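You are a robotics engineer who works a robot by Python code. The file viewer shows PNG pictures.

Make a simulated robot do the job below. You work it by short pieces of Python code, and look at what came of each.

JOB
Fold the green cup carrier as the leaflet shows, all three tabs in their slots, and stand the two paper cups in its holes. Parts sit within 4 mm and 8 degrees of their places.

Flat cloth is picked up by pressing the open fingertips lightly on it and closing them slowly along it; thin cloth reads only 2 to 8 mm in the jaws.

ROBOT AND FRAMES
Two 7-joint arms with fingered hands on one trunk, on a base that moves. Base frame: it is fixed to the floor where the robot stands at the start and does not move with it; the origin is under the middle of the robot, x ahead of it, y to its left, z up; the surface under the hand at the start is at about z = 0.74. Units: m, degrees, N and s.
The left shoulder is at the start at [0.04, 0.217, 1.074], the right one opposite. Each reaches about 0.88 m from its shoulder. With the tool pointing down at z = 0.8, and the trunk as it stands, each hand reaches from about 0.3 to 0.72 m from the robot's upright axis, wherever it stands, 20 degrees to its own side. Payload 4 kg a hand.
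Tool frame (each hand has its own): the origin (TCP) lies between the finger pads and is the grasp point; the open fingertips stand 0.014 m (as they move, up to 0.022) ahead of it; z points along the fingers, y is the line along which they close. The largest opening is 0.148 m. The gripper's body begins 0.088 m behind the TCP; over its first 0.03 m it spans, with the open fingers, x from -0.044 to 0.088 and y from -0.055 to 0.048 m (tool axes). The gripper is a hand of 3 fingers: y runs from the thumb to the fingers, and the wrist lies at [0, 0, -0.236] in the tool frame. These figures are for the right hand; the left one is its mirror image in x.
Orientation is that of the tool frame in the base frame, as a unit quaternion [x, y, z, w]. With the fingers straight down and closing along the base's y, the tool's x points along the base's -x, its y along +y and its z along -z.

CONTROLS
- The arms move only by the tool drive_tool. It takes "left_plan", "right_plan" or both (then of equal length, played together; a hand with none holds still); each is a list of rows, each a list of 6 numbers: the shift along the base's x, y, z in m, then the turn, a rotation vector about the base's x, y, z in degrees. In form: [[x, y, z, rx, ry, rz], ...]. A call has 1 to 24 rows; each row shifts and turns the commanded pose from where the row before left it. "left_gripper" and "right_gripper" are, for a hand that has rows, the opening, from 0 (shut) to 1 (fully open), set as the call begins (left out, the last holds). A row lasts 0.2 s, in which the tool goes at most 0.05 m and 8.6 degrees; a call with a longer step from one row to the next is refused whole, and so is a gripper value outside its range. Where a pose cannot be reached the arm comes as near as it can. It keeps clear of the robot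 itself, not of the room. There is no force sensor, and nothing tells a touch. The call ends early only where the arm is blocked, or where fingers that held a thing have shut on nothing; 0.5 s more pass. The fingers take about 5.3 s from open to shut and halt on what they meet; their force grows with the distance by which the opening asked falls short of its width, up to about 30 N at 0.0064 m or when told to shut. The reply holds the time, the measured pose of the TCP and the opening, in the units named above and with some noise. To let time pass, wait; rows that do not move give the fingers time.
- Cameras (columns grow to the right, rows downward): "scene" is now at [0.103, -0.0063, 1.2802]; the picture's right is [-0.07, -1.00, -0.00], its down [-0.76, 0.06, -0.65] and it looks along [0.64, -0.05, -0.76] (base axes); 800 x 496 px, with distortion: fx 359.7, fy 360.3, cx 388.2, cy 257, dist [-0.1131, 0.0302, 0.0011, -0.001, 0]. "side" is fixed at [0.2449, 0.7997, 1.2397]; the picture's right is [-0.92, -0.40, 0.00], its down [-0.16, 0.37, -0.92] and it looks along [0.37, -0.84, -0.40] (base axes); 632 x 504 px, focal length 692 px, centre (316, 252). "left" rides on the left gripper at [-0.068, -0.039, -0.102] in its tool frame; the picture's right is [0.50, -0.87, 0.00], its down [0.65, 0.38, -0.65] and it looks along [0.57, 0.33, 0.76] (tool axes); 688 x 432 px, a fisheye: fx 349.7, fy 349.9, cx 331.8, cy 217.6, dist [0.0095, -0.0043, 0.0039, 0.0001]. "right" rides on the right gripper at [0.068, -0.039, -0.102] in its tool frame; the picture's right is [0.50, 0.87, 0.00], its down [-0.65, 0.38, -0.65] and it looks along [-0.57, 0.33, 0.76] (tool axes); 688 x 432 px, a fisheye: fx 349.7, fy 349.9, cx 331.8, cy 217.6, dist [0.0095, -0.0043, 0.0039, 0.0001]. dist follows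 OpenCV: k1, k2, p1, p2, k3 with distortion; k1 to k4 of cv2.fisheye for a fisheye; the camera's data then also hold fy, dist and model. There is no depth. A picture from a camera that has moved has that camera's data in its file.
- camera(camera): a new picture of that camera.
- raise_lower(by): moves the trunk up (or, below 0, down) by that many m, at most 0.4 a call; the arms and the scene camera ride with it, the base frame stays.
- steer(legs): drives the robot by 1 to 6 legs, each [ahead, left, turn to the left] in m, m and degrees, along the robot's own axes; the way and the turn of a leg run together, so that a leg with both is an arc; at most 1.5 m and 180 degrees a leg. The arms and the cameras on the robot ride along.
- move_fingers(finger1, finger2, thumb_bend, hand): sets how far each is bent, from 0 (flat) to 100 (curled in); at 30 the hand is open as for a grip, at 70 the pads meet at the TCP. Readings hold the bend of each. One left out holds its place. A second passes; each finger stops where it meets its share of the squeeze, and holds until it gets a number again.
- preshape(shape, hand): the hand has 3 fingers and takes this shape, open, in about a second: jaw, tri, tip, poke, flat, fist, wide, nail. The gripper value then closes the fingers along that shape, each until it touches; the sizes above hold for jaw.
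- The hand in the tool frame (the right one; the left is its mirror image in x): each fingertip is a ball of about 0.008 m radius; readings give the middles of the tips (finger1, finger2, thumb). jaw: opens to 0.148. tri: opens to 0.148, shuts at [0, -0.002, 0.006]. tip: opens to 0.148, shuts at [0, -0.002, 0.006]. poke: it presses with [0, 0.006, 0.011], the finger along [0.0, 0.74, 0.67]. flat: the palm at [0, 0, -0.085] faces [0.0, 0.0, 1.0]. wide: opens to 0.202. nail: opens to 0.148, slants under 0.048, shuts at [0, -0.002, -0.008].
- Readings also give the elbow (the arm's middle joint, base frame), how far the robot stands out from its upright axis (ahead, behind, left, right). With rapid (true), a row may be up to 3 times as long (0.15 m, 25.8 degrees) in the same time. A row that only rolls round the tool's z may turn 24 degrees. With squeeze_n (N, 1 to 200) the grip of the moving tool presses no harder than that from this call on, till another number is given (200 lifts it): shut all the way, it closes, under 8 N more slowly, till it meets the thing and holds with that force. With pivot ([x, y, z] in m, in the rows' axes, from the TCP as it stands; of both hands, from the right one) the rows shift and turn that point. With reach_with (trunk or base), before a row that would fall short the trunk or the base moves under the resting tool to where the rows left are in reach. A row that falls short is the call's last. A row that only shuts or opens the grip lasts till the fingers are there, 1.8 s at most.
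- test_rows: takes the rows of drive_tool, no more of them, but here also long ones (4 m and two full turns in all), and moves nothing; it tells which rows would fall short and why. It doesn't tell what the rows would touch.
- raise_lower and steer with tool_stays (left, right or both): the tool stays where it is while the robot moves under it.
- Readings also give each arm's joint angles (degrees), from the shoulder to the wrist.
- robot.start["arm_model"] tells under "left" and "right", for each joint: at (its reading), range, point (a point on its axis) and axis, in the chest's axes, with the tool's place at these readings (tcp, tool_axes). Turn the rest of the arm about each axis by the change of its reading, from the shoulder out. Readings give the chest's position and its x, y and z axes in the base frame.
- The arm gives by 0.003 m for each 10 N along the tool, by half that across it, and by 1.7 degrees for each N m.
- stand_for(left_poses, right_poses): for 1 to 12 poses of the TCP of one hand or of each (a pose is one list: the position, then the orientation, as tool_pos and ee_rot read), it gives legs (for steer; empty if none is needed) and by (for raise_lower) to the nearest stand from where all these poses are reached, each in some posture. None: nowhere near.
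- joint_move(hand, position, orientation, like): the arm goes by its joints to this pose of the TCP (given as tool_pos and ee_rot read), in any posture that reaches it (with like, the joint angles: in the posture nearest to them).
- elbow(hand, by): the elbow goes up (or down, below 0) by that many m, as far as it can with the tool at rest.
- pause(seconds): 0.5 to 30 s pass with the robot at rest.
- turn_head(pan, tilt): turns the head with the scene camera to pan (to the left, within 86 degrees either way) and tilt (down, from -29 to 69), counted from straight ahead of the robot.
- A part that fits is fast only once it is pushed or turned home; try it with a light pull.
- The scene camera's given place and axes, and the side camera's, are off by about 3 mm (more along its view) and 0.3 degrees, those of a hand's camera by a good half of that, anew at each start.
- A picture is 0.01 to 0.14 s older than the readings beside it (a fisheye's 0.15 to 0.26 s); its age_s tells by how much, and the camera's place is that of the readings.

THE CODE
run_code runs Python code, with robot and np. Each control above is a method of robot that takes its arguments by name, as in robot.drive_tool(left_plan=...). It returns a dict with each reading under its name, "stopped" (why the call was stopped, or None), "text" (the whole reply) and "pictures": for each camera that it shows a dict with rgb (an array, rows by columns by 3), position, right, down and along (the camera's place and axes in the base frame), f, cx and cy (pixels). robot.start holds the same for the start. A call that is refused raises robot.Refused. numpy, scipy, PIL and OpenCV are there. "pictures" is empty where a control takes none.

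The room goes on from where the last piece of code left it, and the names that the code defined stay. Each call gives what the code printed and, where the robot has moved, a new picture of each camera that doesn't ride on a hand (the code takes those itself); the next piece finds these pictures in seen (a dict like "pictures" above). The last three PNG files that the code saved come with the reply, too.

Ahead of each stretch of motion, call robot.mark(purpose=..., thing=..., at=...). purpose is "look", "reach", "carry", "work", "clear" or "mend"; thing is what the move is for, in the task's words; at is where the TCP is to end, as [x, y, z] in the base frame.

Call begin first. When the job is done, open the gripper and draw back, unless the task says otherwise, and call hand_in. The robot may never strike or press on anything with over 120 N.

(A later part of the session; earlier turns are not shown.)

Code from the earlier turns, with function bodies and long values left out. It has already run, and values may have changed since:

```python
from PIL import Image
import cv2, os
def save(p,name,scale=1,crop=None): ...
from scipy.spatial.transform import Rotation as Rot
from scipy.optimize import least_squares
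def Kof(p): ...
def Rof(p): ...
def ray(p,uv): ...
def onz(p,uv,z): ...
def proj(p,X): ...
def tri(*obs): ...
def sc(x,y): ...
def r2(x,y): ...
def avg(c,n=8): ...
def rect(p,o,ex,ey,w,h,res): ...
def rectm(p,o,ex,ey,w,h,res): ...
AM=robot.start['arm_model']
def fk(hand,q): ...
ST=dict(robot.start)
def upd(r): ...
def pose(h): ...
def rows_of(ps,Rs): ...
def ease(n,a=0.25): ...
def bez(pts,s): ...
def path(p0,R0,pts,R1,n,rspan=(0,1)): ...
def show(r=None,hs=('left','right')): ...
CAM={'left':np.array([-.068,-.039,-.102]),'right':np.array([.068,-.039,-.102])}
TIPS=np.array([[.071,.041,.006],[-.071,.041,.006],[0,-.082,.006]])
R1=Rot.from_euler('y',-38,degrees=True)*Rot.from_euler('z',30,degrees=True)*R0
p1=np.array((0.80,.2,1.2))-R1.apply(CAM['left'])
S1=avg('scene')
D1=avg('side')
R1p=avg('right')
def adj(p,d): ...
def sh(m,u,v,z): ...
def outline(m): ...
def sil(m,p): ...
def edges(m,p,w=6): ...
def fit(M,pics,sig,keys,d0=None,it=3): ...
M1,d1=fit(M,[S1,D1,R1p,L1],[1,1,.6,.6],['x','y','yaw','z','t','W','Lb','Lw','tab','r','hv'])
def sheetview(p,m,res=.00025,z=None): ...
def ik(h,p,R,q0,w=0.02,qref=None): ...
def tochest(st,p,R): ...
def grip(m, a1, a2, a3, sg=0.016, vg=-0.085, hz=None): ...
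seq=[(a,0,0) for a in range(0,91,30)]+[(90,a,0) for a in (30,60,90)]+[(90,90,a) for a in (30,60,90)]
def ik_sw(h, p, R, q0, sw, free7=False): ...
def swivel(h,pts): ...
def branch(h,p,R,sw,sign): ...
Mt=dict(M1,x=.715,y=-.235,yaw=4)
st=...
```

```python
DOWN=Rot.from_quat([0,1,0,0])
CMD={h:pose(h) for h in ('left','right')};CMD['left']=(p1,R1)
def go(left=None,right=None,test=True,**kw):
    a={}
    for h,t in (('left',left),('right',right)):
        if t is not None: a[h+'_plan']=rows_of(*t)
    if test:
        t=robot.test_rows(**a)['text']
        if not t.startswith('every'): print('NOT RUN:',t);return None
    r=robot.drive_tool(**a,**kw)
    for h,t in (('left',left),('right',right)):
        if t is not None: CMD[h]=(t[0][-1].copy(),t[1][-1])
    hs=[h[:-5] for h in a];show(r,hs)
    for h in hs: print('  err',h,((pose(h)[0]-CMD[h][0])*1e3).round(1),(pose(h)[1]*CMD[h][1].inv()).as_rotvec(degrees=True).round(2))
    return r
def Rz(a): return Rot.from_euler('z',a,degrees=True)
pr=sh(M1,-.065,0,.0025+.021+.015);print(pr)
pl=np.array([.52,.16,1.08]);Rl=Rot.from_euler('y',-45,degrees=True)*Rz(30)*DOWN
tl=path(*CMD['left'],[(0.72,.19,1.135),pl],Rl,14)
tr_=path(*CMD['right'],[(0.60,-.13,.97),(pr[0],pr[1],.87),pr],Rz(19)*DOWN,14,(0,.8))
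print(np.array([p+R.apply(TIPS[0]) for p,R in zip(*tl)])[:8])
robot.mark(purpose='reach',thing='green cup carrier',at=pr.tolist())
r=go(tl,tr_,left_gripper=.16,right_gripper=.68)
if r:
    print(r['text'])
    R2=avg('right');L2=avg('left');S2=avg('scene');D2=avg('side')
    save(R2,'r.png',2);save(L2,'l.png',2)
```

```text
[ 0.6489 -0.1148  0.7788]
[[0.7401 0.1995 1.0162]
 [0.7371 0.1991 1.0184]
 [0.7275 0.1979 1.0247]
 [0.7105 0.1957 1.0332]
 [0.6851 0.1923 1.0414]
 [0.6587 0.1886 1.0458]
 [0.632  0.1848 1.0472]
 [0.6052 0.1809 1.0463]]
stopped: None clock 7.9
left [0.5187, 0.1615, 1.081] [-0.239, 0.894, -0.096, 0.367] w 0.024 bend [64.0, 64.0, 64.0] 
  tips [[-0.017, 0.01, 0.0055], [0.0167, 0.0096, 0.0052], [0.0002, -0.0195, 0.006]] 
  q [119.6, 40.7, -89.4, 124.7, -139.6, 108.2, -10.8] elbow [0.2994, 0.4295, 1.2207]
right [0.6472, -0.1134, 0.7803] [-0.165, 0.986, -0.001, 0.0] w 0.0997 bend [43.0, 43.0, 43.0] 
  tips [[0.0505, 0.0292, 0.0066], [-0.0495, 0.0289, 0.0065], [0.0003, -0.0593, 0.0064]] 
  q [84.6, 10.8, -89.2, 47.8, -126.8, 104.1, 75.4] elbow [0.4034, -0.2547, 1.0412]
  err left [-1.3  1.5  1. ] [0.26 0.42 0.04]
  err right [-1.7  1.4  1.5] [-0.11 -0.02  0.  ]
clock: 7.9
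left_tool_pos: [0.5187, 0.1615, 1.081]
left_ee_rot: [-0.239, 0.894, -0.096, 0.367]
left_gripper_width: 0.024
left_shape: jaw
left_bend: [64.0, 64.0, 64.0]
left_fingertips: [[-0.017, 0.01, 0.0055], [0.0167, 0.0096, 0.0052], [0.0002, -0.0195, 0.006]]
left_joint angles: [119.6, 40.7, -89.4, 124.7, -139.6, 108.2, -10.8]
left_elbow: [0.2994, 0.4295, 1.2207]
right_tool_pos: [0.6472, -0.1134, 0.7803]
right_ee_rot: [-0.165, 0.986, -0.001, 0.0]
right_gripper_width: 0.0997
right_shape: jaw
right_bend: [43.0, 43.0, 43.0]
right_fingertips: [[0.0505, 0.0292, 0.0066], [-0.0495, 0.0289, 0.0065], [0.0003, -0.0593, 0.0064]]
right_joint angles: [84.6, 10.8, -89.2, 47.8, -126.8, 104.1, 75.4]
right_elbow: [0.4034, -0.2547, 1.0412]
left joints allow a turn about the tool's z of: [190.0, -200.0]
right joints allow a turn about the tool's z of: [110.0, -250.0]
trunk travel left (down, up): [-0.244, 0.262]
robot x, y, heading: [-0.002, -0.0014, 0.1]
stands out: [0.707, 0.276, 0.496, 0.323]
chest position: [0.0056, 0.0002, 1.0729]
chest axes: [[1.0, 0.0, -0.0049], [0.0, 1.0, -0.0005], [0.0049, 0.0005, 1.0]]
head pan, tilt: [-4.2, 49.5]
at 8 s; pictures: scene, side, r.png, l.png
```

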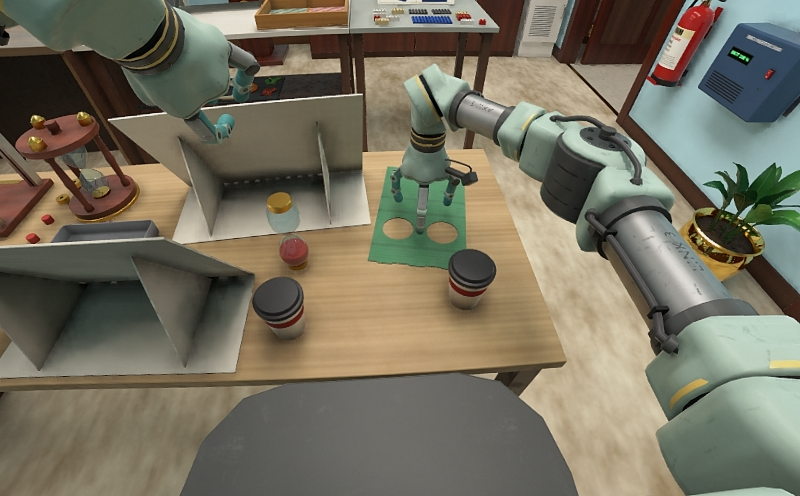

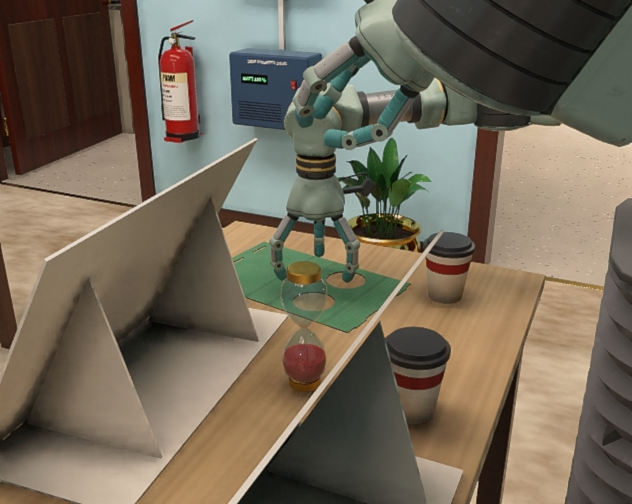

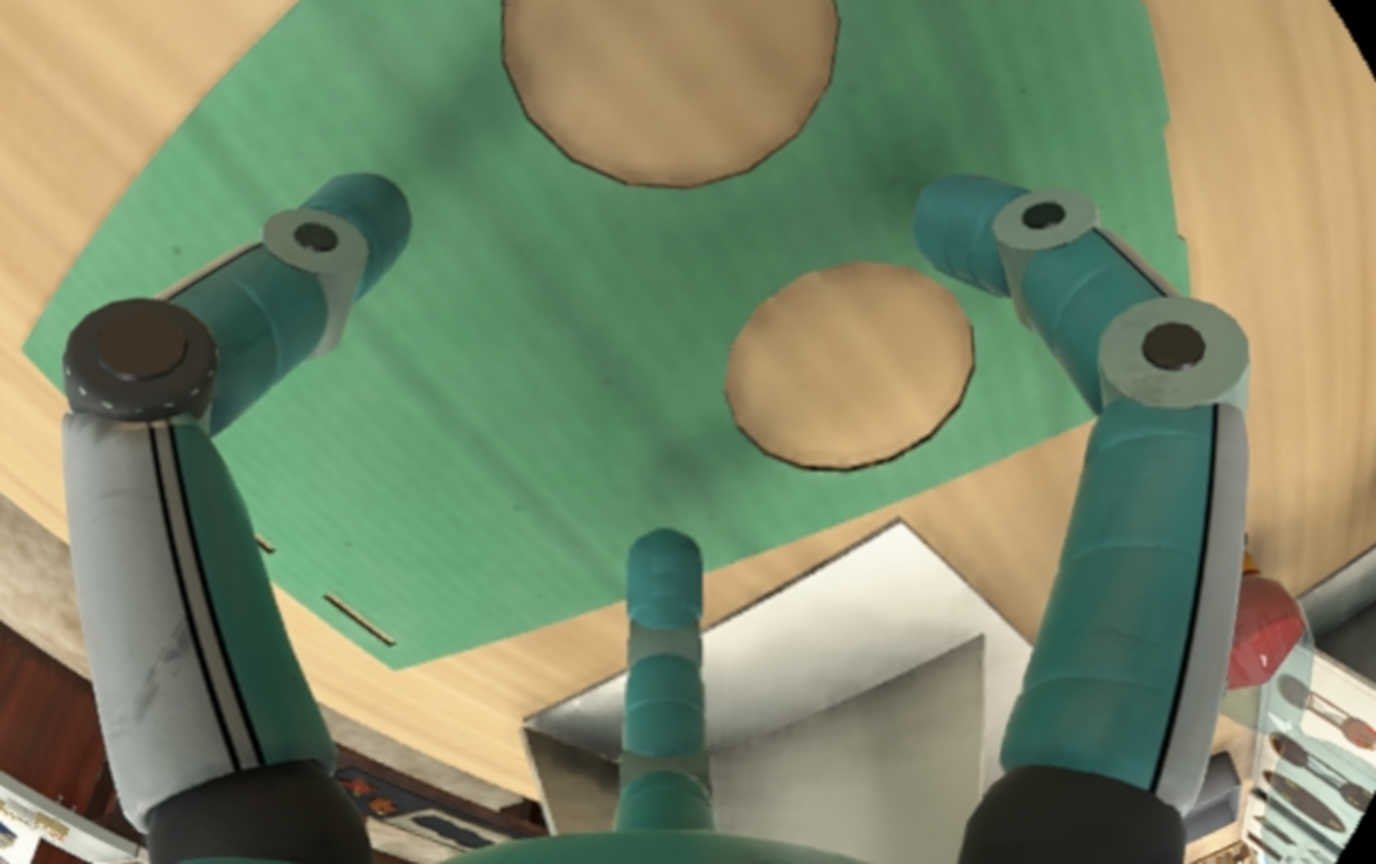

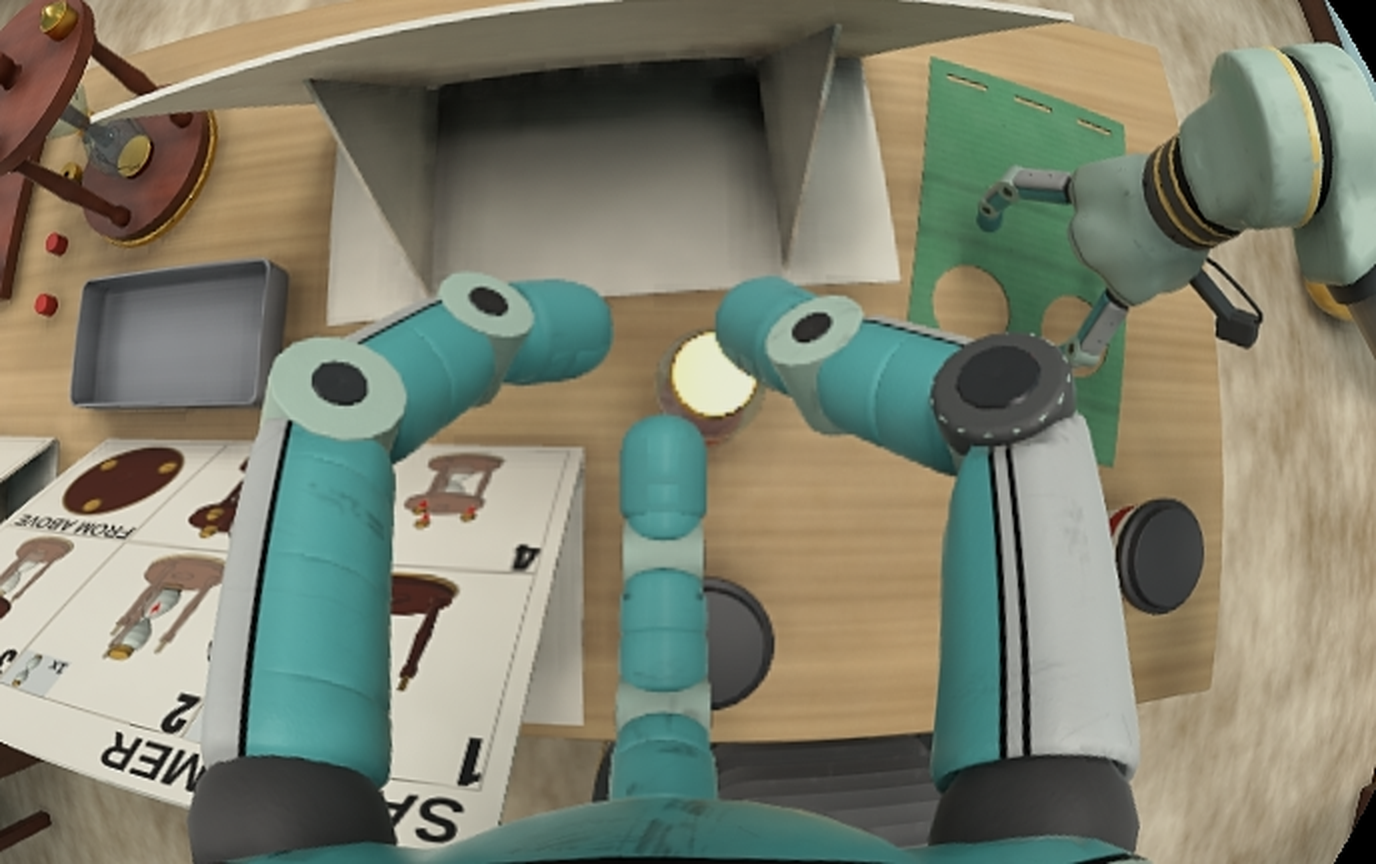

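```python
def toolcam(p,h,po=None):
    t,R=pose(h) if po is None else po;q=dict(p);Ri=R.inv()
    q['position']=Ri.apply(p['position']-t)
    for k in ['right','down','along']: q[k]=Ri.apply(p[k])
    return q
Lt=toolcam(L2,'left');Rt=toolcam(R2,'right');print(Lt['position'],Rt['position'],Lt['along'],Rt['along'])
def joint(pc,uv,az,hw):
    e=np.array([np.cos(np.radians(az)),np.sin(np.radians(az)),0]);n=np.cross([0,0,1],e);n*=np.sign(n@pc['position'])
    o,d=ray(pc,uv);X=o+d*(hw-o@n)/(d@n);return np.array([X@e,X[2]]).round(4)
print('left f1',joint(Lt,r2(338,384),150,.009),joint(Lt,r2(486,302),150,.008))
print('left th',joint(Lt,r2(1000,378),-90,.011),joint(Lt,r2(812,327),-90,.008))
print('open f1',joint(Lt,r2(186,367),150,.009),joint(Lt,r2(231,214),150,.008))
print('right f1',joint(Rt,r2(1173,347),30,.009),joint(Rt,r2(1044,216),30,.008))
print(proj(Lt,ST['left_fingertips'])*2,proj(Rt,ST['right_fingertips'])*2)
M2,d2=fit(M1,[S1,D1,R1p,R2,L2],[1,1,.6,.6,.6],['x','y','yaw','z','t','W','Lb','Lw','tab','r','hv'])
save(D2,'d.png',5,(250,30,450,300))
save(S2,'s.png',5,(120,20,300,160))
```

```text
[-0.0671 -0.0392 -0.1003] [ 0.0659 -0.0391 -0.1028] [0.5662 0.3257 0.7572] [-0.5665  0.3256  0.757 ]
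left f1 [ 0.0491 -0.0384] [ 0.036  -0.0074]
left th [ 0.0508 -0.0407] [ 0.031 -0.011]
open f1 [ 0.0661 -0.0459] [ 0.078  -0.0133]
right f1 [ 0.0695 -0.048 ] [ 0.0696 -0.0114]
[[565.4985 337.0891]
 [661.0682 456.9934]
 [754.5445 336.2503]] [[954.3181 235.1541]
 [669.1451 557.1371]
 [379.5562 230.7253]]
[173, 147, 174, 108, 94] rms 0.6773714679016193
{'x': (0.713, 0.0012), 'y': (-0.1278, 0.0011), 'yaw': (-11.2049, 0.0858), 'z': (0.7405, 0.0015), 't': (0.0024, 0.0001), 'W': (0.1901, 0.0006), 'Lb': (0.1164, 0.0007), 'Lw': (0.0437, 0.0003), 'tab': (0.0027, 0.0001), 'r': (0.0321, 0.0001), 'hv': (0.0461, 0.0001)}
[[ 1.383   1.1325  1.3296 -0.2411 -0.0953 -0.0536]
 [-0.5409 -0.7552 -1.6855 -0.1256  0.0955 -0.0088]
 [-0.6066  1.1793  1.168  -0.0255  0.008   0.0183]
 [ 0.6213  0.176   3.7855  0.1121 -0.0285  0.0347]
 [ 1.4662  1.8092 -2.5713  0.2086 -0.0446  0.1123]]
at 8 s; pictures: d.png, s.png
```

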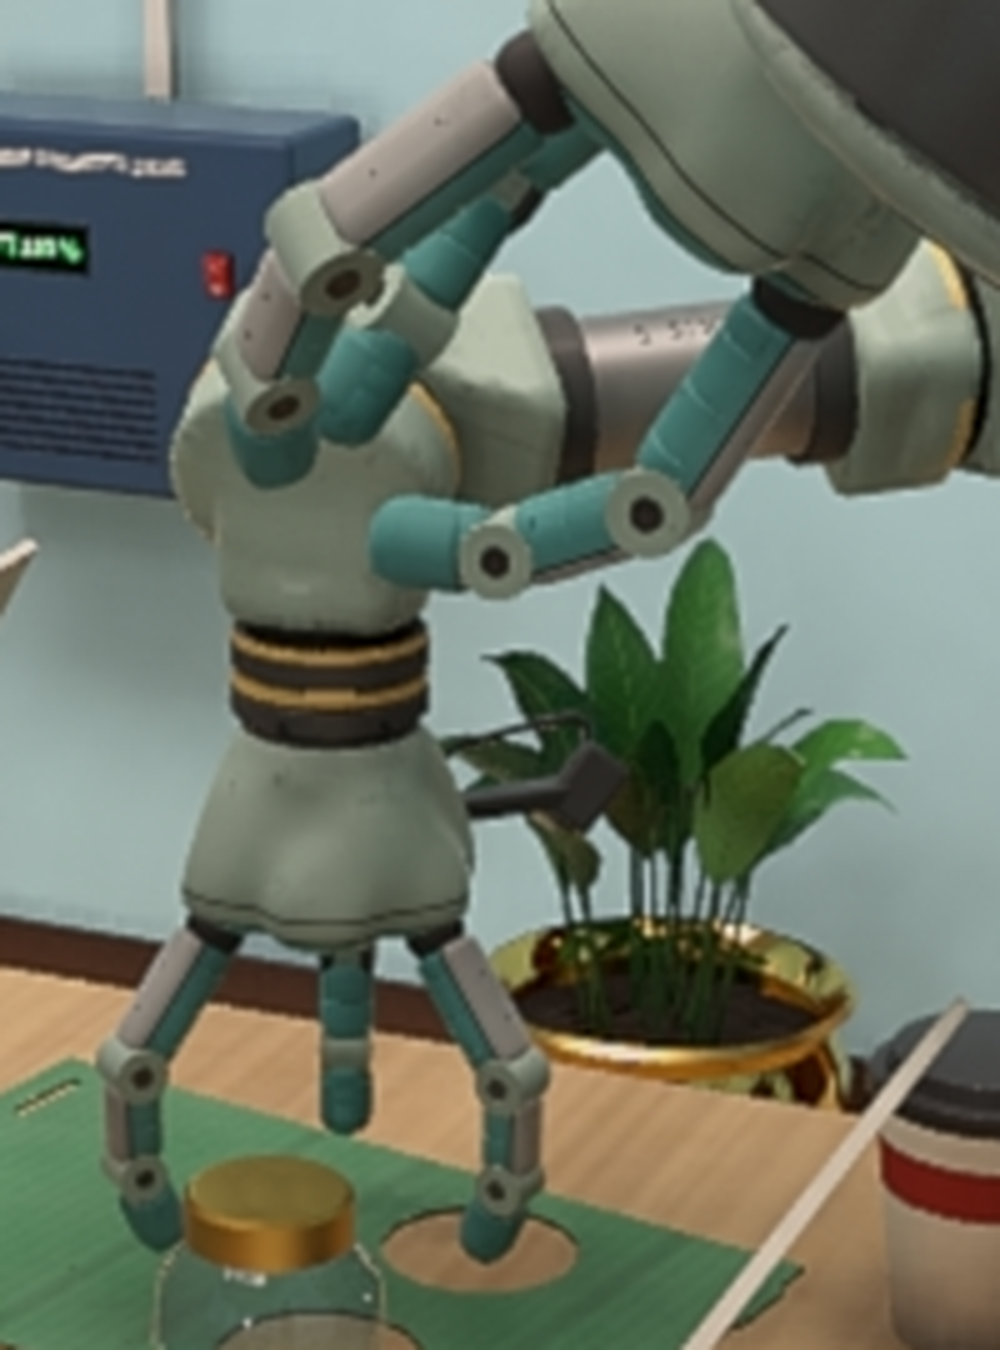

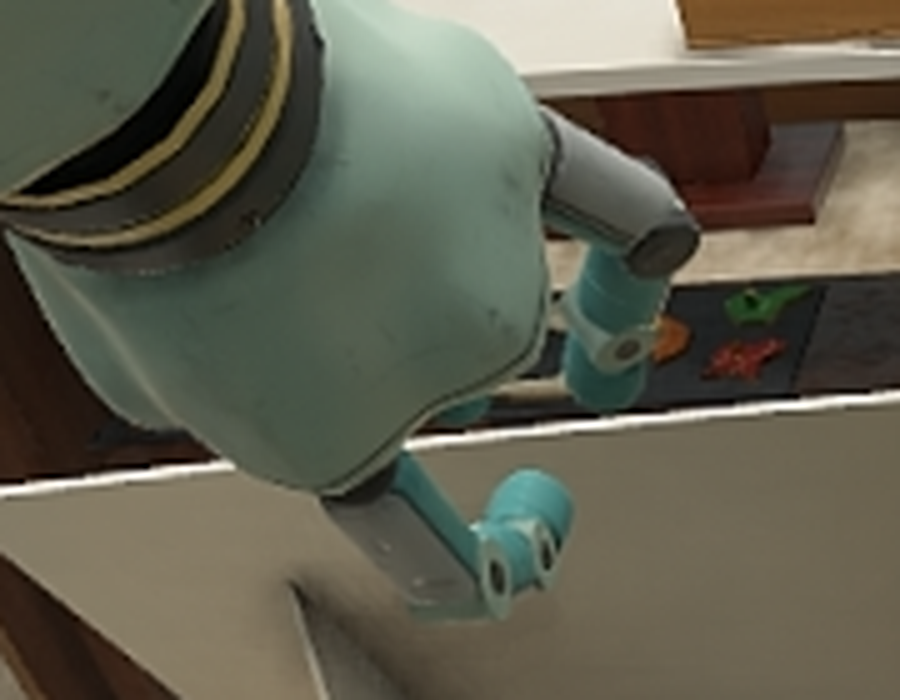

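```python
print(np.array([robot.camera(camera='right')['pictures']['right']['position'] for i in range(4)]))
print(np.array([robot.camera(camera='left')['pictures']['left']['position'] for i in range(3)]))
def nomcam(p,h):
    s=1 if h=='left' else -1;q=dict(p);q['position']=CAM[h].copy()
    q['right']=np.array([.5,-.866*s,0]);q['along']=np.array([.566*s,.3265,.757]);q['down']=np.cross(q['along'],q['right']);return q
def ballcirc(pc,c,r=.008,n=48):
    d=np.array(c)-pc['position'];D_=np.linalg.norm(d);d/=D_;a=np.cross(d,pc['down']);a/=np.linalg.norm(a);b=np.cross(d,a)
    t=np.linspace(0,2*np.pi,n,endpoint=False);k=np.tan(np.arcsin(r/D_))
    return proj(pc,pc['position']+d+k*(np.cos(t)[:,None]*a+np.sin(t)[:,None]*b))
def overlay(p,curves,name,scale=2,crop=None,closed=True):
    im=Image.fromarray(np.asarray(p['rgb']).astype(np.uint8));crop=crop or (0,0,im.width,im.height);im=im.crop(crop)
    a=np.array(im.resize((int(im.width*scale),int(im.height*scale)),Image.LANCZOS))
    for c in curves:
        q=((np.array(c)-crop[:2]+.5)*scale-.5).clip(-2e4,2e4);cv2.polylines(a,[np.int32(q*16)],closed,(255,0,0),1,cv2.LINE_AA,4)
    Image.fromarray(a).save(name)
Rn=nomcam(R2,'right');Ln=nomcam(L2,'left')
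overlay(R2,[ballcirc(Rn,c) for c in ST['right_fingertips']],'r.png',4,(130,60,530,330))
overlay(L2,[ballcirc(Ln,c) for c in ST['left_fingertips']],'l.png',6,(220,110,440,290))
```

```text
[[ 0.5976 -0.1716  0.8832]
 [ 0.5976 -0.1716  0.8832]
 [ 0.5976 -0.1716  0.8832]
 [ 0.5976 -0.1716  0.8832]]
[[0.5036 0.1605 1.207 ]
 [0.5036 0.1605 1.207 ]
 [0.5036 0.1605 1.207 ]]
at 8 s; pictures: r.png, l.png
```

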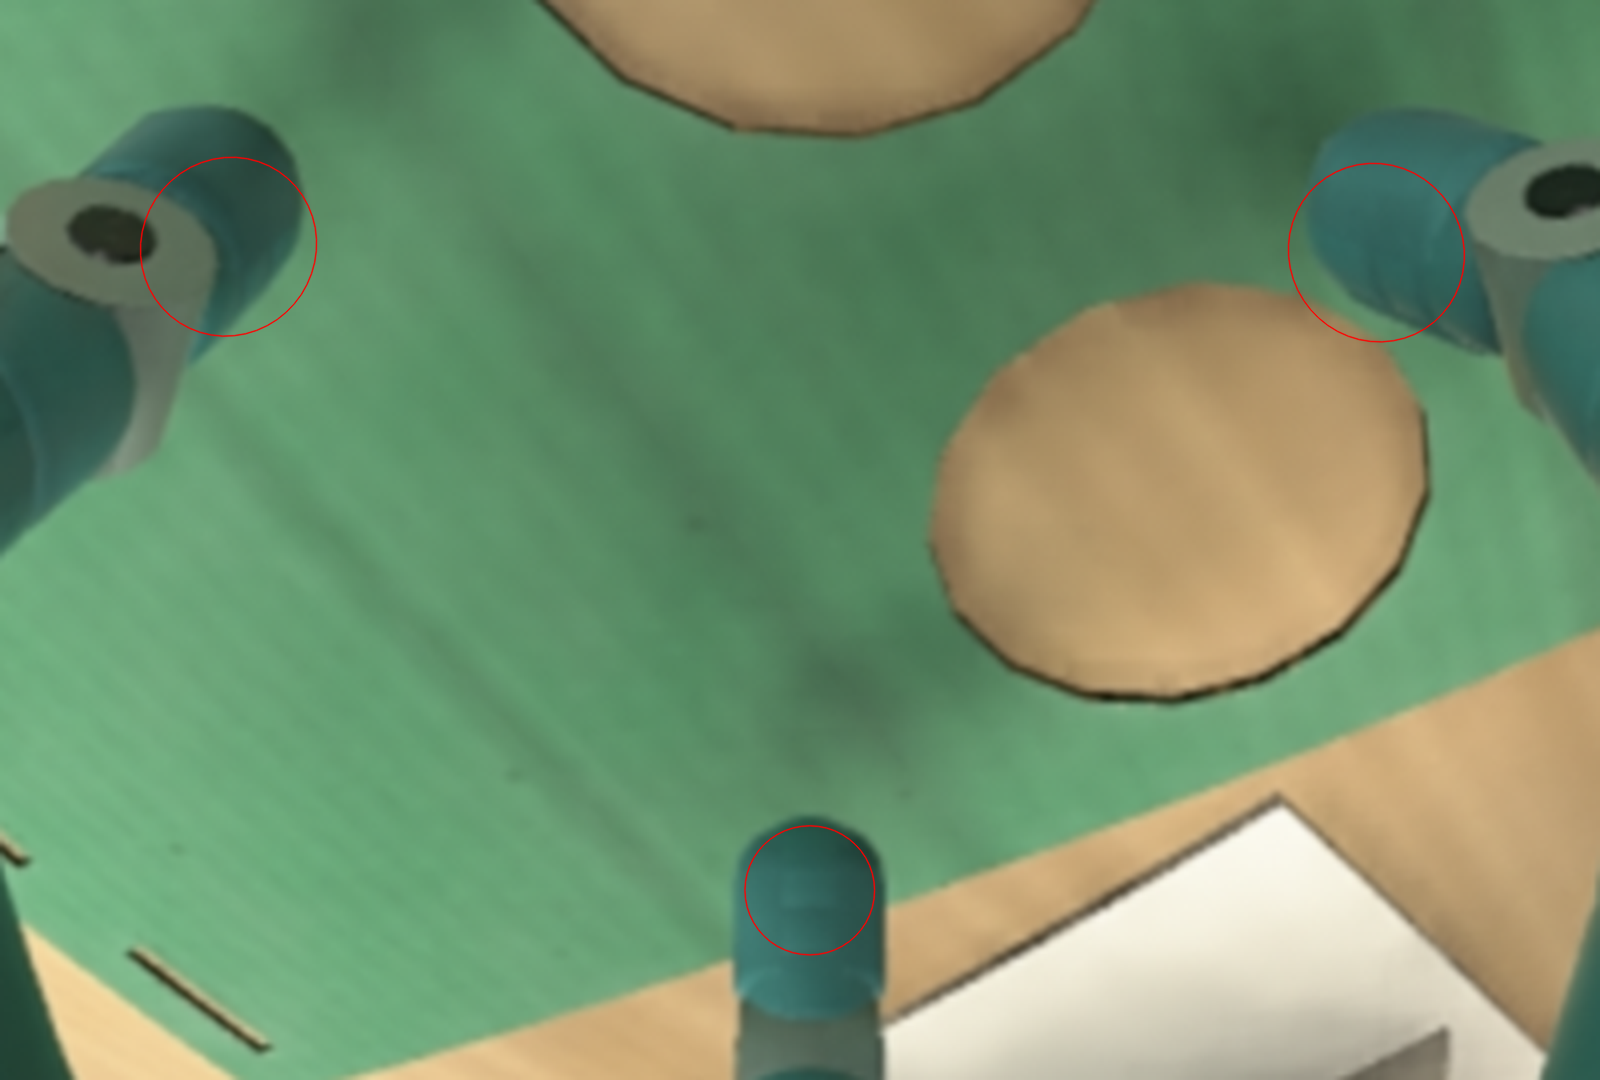

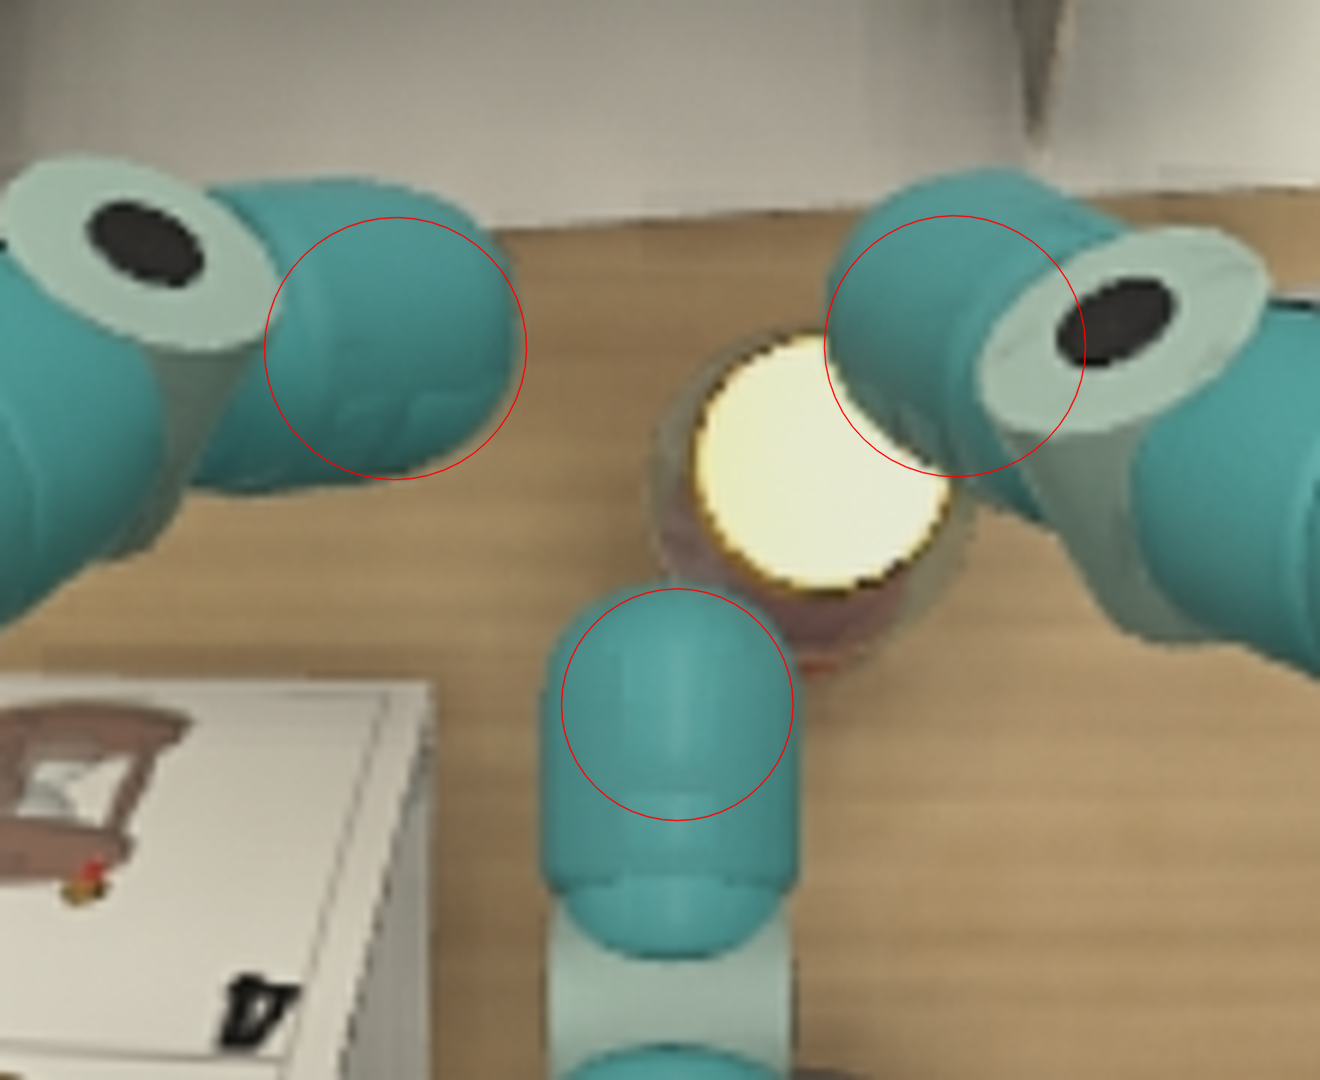

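```python
def line(h,dp,n,dR=None):
    p,R=CMD[h];return path(p,R,[p+np.array(dp,float)],R if dR is None else dR*R,n)
t=line('right',(0.001,-.001,-.022),5)
robot.mark(purpose='reach',thing='green cup carrier',at=t[0][-1].tolist())
r=go(right=t)
R3=avg('right');print(R3['position']-R2['position'],R3['along'],R2['along'])
_,dd=fit(M2,[R2,R3],[3,3],[])
print(adj(R3,dd[1])['position']-adj(R2,dd[0])['position'])
save(R3,'r.png',2)
```

```text
stopped: None clock 9.3
right [0.6484, -0.1141, 0.7585] [-0.165, 0.986, -0.001, -0.001] w 0.0997 bend [43.0, 43.0, 43.0] 
  tips [[0.0505, 0.0292, 0.0066], [-0.0495, 0.0289, 0.0065], [0.0003, -0.0593, 0.0064]] 
  q [82.5, 10.2, -89.1, 46.1, -126.9, 101.9, 75.4] elbow [0.3994, -0.2533, 1.0262]
  err right [-1.5  1.7  1.7] [-0.13  0.09  0.  ]
[-0.0006 -0.0021 -0.0232] [ 0.4286  0.4911 -0.7584] [ 0.4299  0.4908 -0.7578]
[108, 90] rms 0.7494009355273148
{}
[[ 0.6369  0.2004  3.7893  0.1186 -0.0328  0.0335]
 [ 0.4216  3.4272  2.4183  0.0628 -0.0591 -0.0698]]
[ 0.0006 -0.0011 -0.0201]
at 9 s; pictures: scene, side, r.png
```

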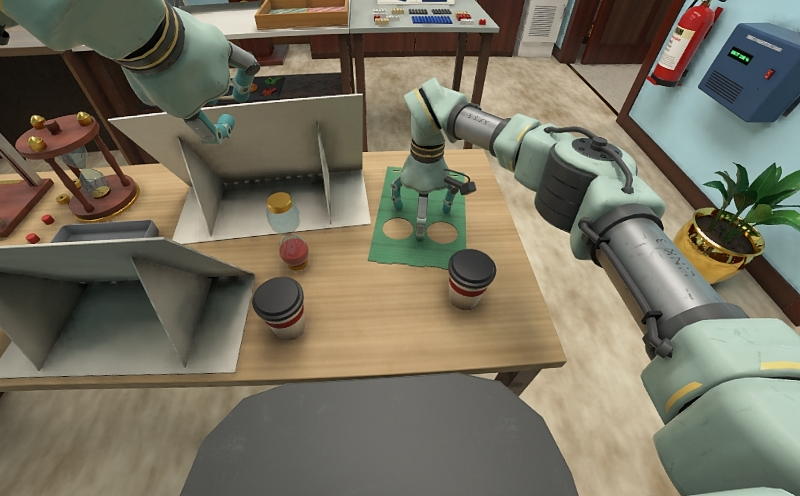

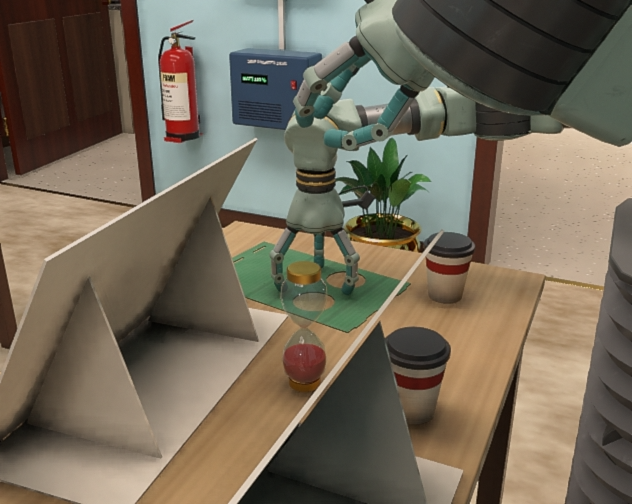

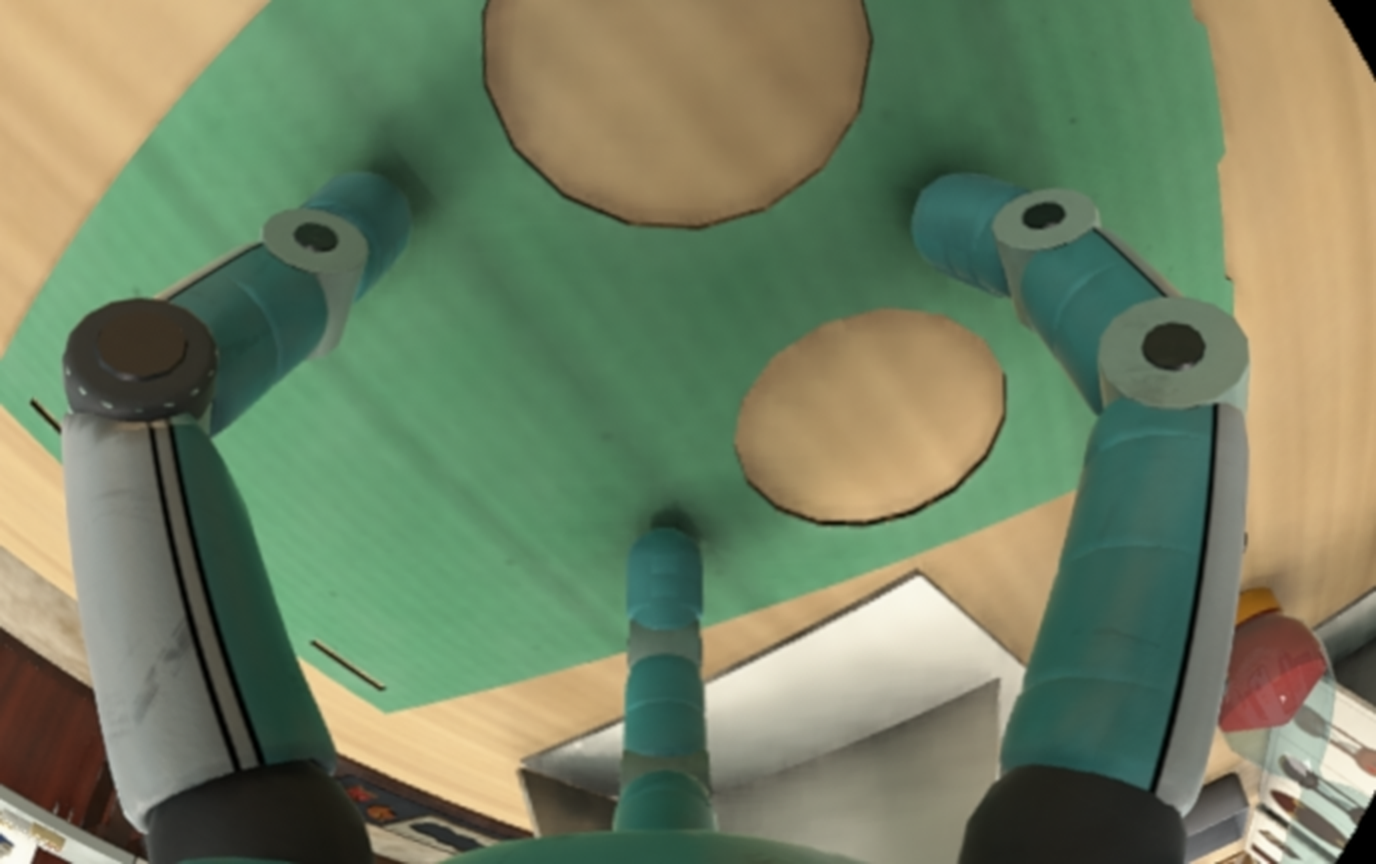

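```python
tcp=adj(R3,dd[1])['position']-pose('right')[1].apply(CAM['right']);print(tcp)
Mt=dict(M2,x=.713,y=-.2293,yaw=7.3);dR=Rz(Mt['yaw']-M2['yaw'])
new=sh(Mt,0,0,0)+dR.apply(tcp-sh(M2,0,0,0));print(new-tcp)
t=line('right',new-tcp,15,dR)
robot.mark(purpose='work',thing='green cup carrier',at=t[0][-1].tolist())
r=go(right=t)
R4=avg('right');S4=avg('scene');D4=avg('side');save(R4,'r.png',2)
```

```text
[ 0.6509 -0.1115  0.7582]
[-0.002  -0.1221  0.    ]
stopped: None clock 12.6
right [0.6451, -0.237, 0.7579] [-0.32, 0.947, 0.0, 0.0] w 0.0993 bend [43.0, 43.0, 43.0] 
  tips [[0.0505, 0.0292, 0.0066], [-0.0495, 0.0289, 0.0065], [0.0003, -0.0593, 0.0064]] 
  q [83.4, 24.1, -91.6, 51.8, -122.7, 99.5, 49.9] elbow [0.382, -0.3376, 1.0378]
  err right [-2.9  0.9  1.1] [-0.    0.   -0.16]
at 13 s; pictures: scene, side, r.png
```

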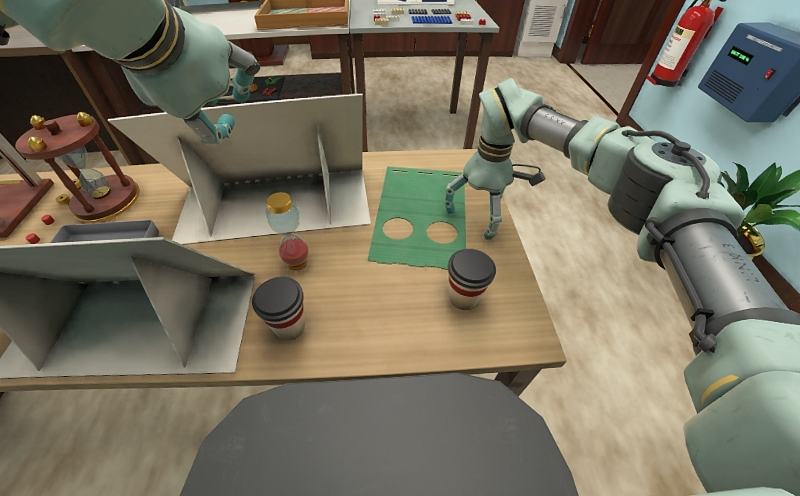

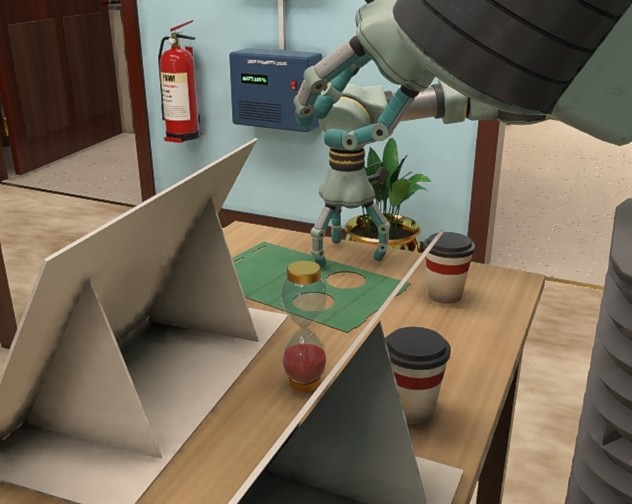

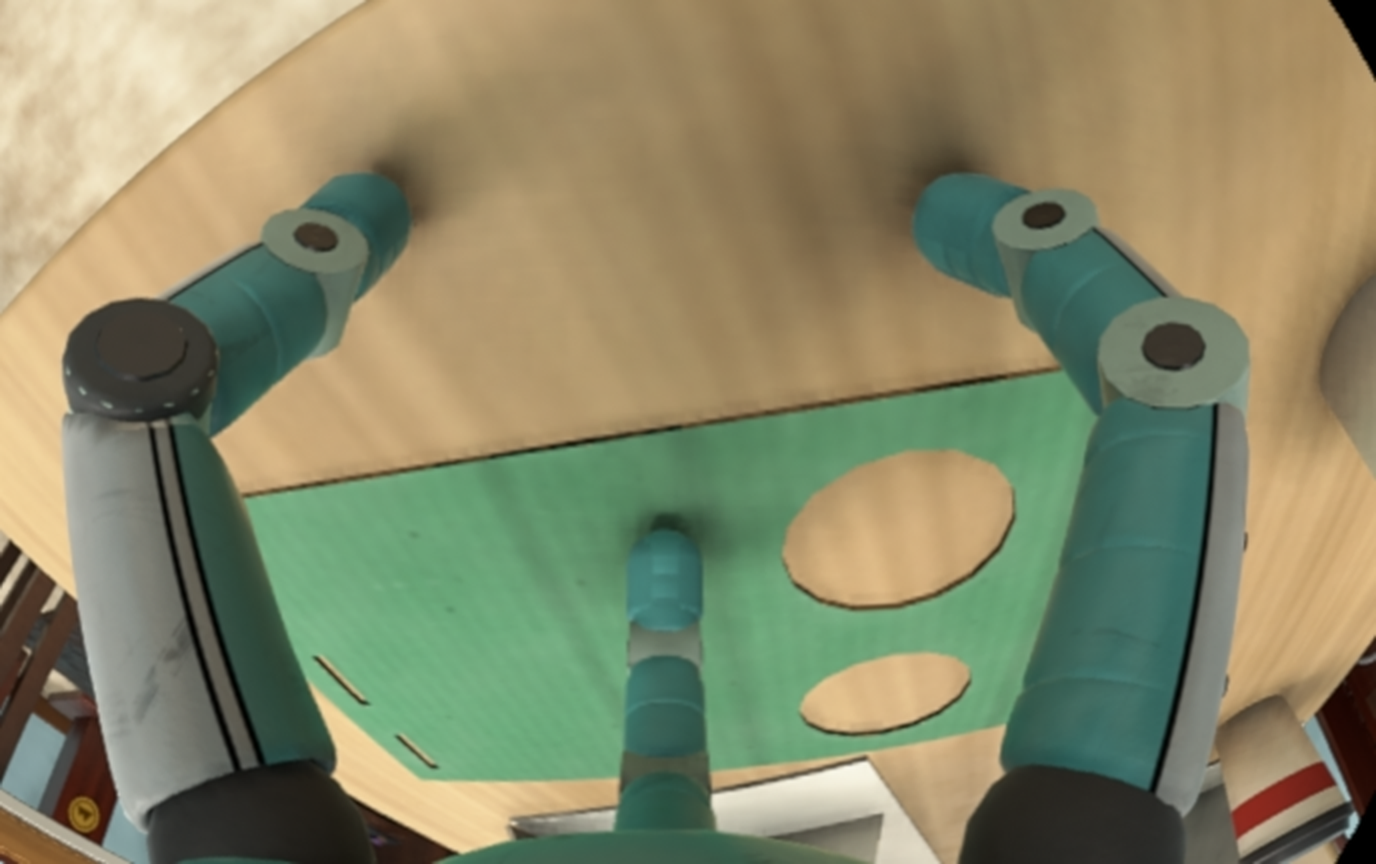

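```python
_,dd=fit(M2,[R1p,R2,R3,R4],[3]*4,[],it=6)
for p,d in zip([R1p,R2,R3,R4],dd):
    q=adj(p,d);Rm=Rof(q)@Rof(Rn).T;t=q['position']-Rm@CAM['right']
    print('cam',q['position'],'given',p['position'],'tcp',t,'tool z',Rm[:,2],'tips z',(t+np.array(ST['right_fingertips'])@Rm.T)[:,2]-.008)
def shift(a,b,box):
    g=lambda p:cv2.cvtColor(np.asarray(p['rgb']).astype(np.float32),cv2.COLOR_RGB2GRAY)
    x0,y0,x1,y1=box;W=np.float32([[1,0,x0],[0,1,y0]])
    c,W=cv2.findTransformECC(g(a)[y0:y1,x0:x1].copy(),g(b),W,cv2.MOTION_TRANSLATION,(3,100,1e-6),None,3)
    return (W[:,2]-[x0,y0]).round(2)
for p in (R3,R4): print([shift(R2,p,b) for b in [(143,108,173,129),(507,98,537,118)]])
print('sheet in scene',shift(S1,S4,(365,235,400,270)),shift(S1,S4,(380,160,420,180)))
save(D4,'d.png',8,(280,190,420,300))
```

```text
[174, 108, 91, 98] rms 0.628310123115628
{}
[[-0.6421  1.2272  1.1517 -0.02    0.0122  0.0179]
 [ 0.6365  0.1942  3.7885  0.1172 -0.0325  0.0333]
 [ 0.4271  3.4236  2.4189  0.0615 -0.0606 -0.0688]
 [ 2.3627  0.6174  5.5392  0.0928 -0.1605  0.0595]]
cam [ 0.3467 -0.228   1.0894] given [ 0.3449 -0.2283  1.0895] tcp [ 0.4144 -0.1888  0.9873] tool z [-0.003  0.002 -1.   ] tips z [0.9729 0.9727 0.9728]
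cam [ 0.5988 -0.1692  0.8805] given [ 0.5976 -0.1716  0.8832] tcp [ 0.6505 -0.1107  0.7782] tool z [ 0.0001 -0.0046 -1.    ] tips z [0.7635 0.7635 0.7641]
cam [ 0.5994 -0.1703  0.8604] given [ 0.597  -0.1737  0.86  ] tcp [ 0.651  -0.1117  0.7581] tool z [-0.0002 -0.0041 -1.    ] tips z [0.7435 0.7435 0.744 ]
cam [ 0.6165 -0.3043  0.8584] given [ 0.6171 -0.309   0.8622] tcp [ 0.6468 -0.232   0.7564] tool z [-0.0013  0.0002 -1.    ] tips z [0.7419 0.7419 0.7419]
[array([-0.05, -0.06]), array([ 0.04, -0.02])]
[array([-0.03,  0.17]), array([0.15, 0.17])]
sheet in scene [ 0.24 -0.07] [0.19 0.01]
at 13 s; pictures: d.png
```

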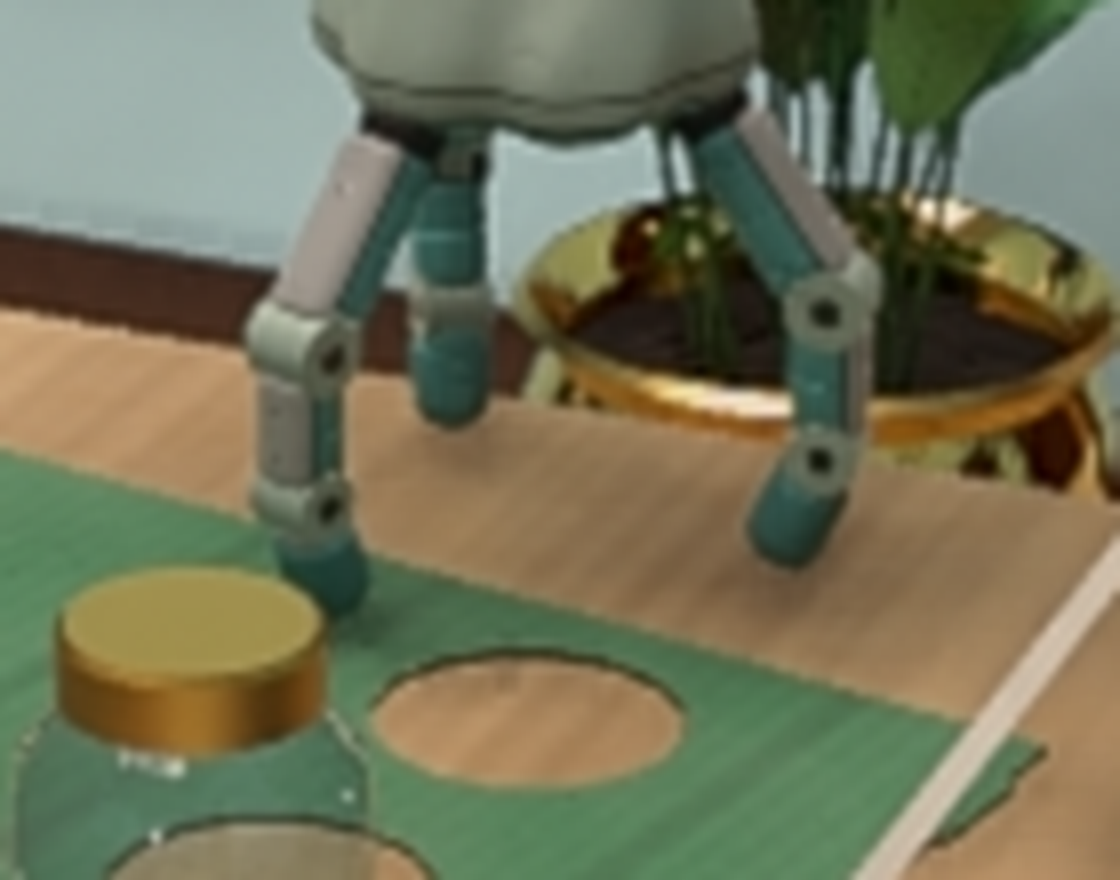

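```python
q=adj(R4,dd[3]);Rm=Rof(q)@Rof(Rn).T;t=q['position']-Rm@CAM['right'];tips=t+np.array(ST['right_fingertips'])@Rm.T
L4=avg('left')
_,de=fit(M2,[S4,D4,L4],[1,1,1],[],it=4)
Sa,Da,La=adj(S4,de[0]),adj(D4,de[1]),adj(L4,de[2])
overlay(D4,[ballcirc(Da,c) for c in tips],'d.png',12,(300,210,400,280))
overlay(S4,[ballcirc(Sa,c) for c in tips],'s.png',14,(435,180,515,250))
overlay(L4,[ballcirc(La,c) for c in tips],'l.png',10,(510,80,630,200))
print(tips)
```

```text
[165, 141, 134] rms 0.7280157263590382
{}
[[ 2.1305  1.1275  1.4424 -0.2439 -0.1441 -0.0493]
 [-0.5417 -0.9778 -1.8702 -0.1368  0.0955 -0.0075]
 [ 2.5014  1.8529 -2.9571  0.1521 -0.1098  0.1277]]
[[ 0.5889 -0.2394  0.7499]
 [ 0.6686 -0.1791  0.7499]
 [ 0.6825 -0.2794  0.7499]]
at 13 s; pictures: d.png, s.png, l.png
```

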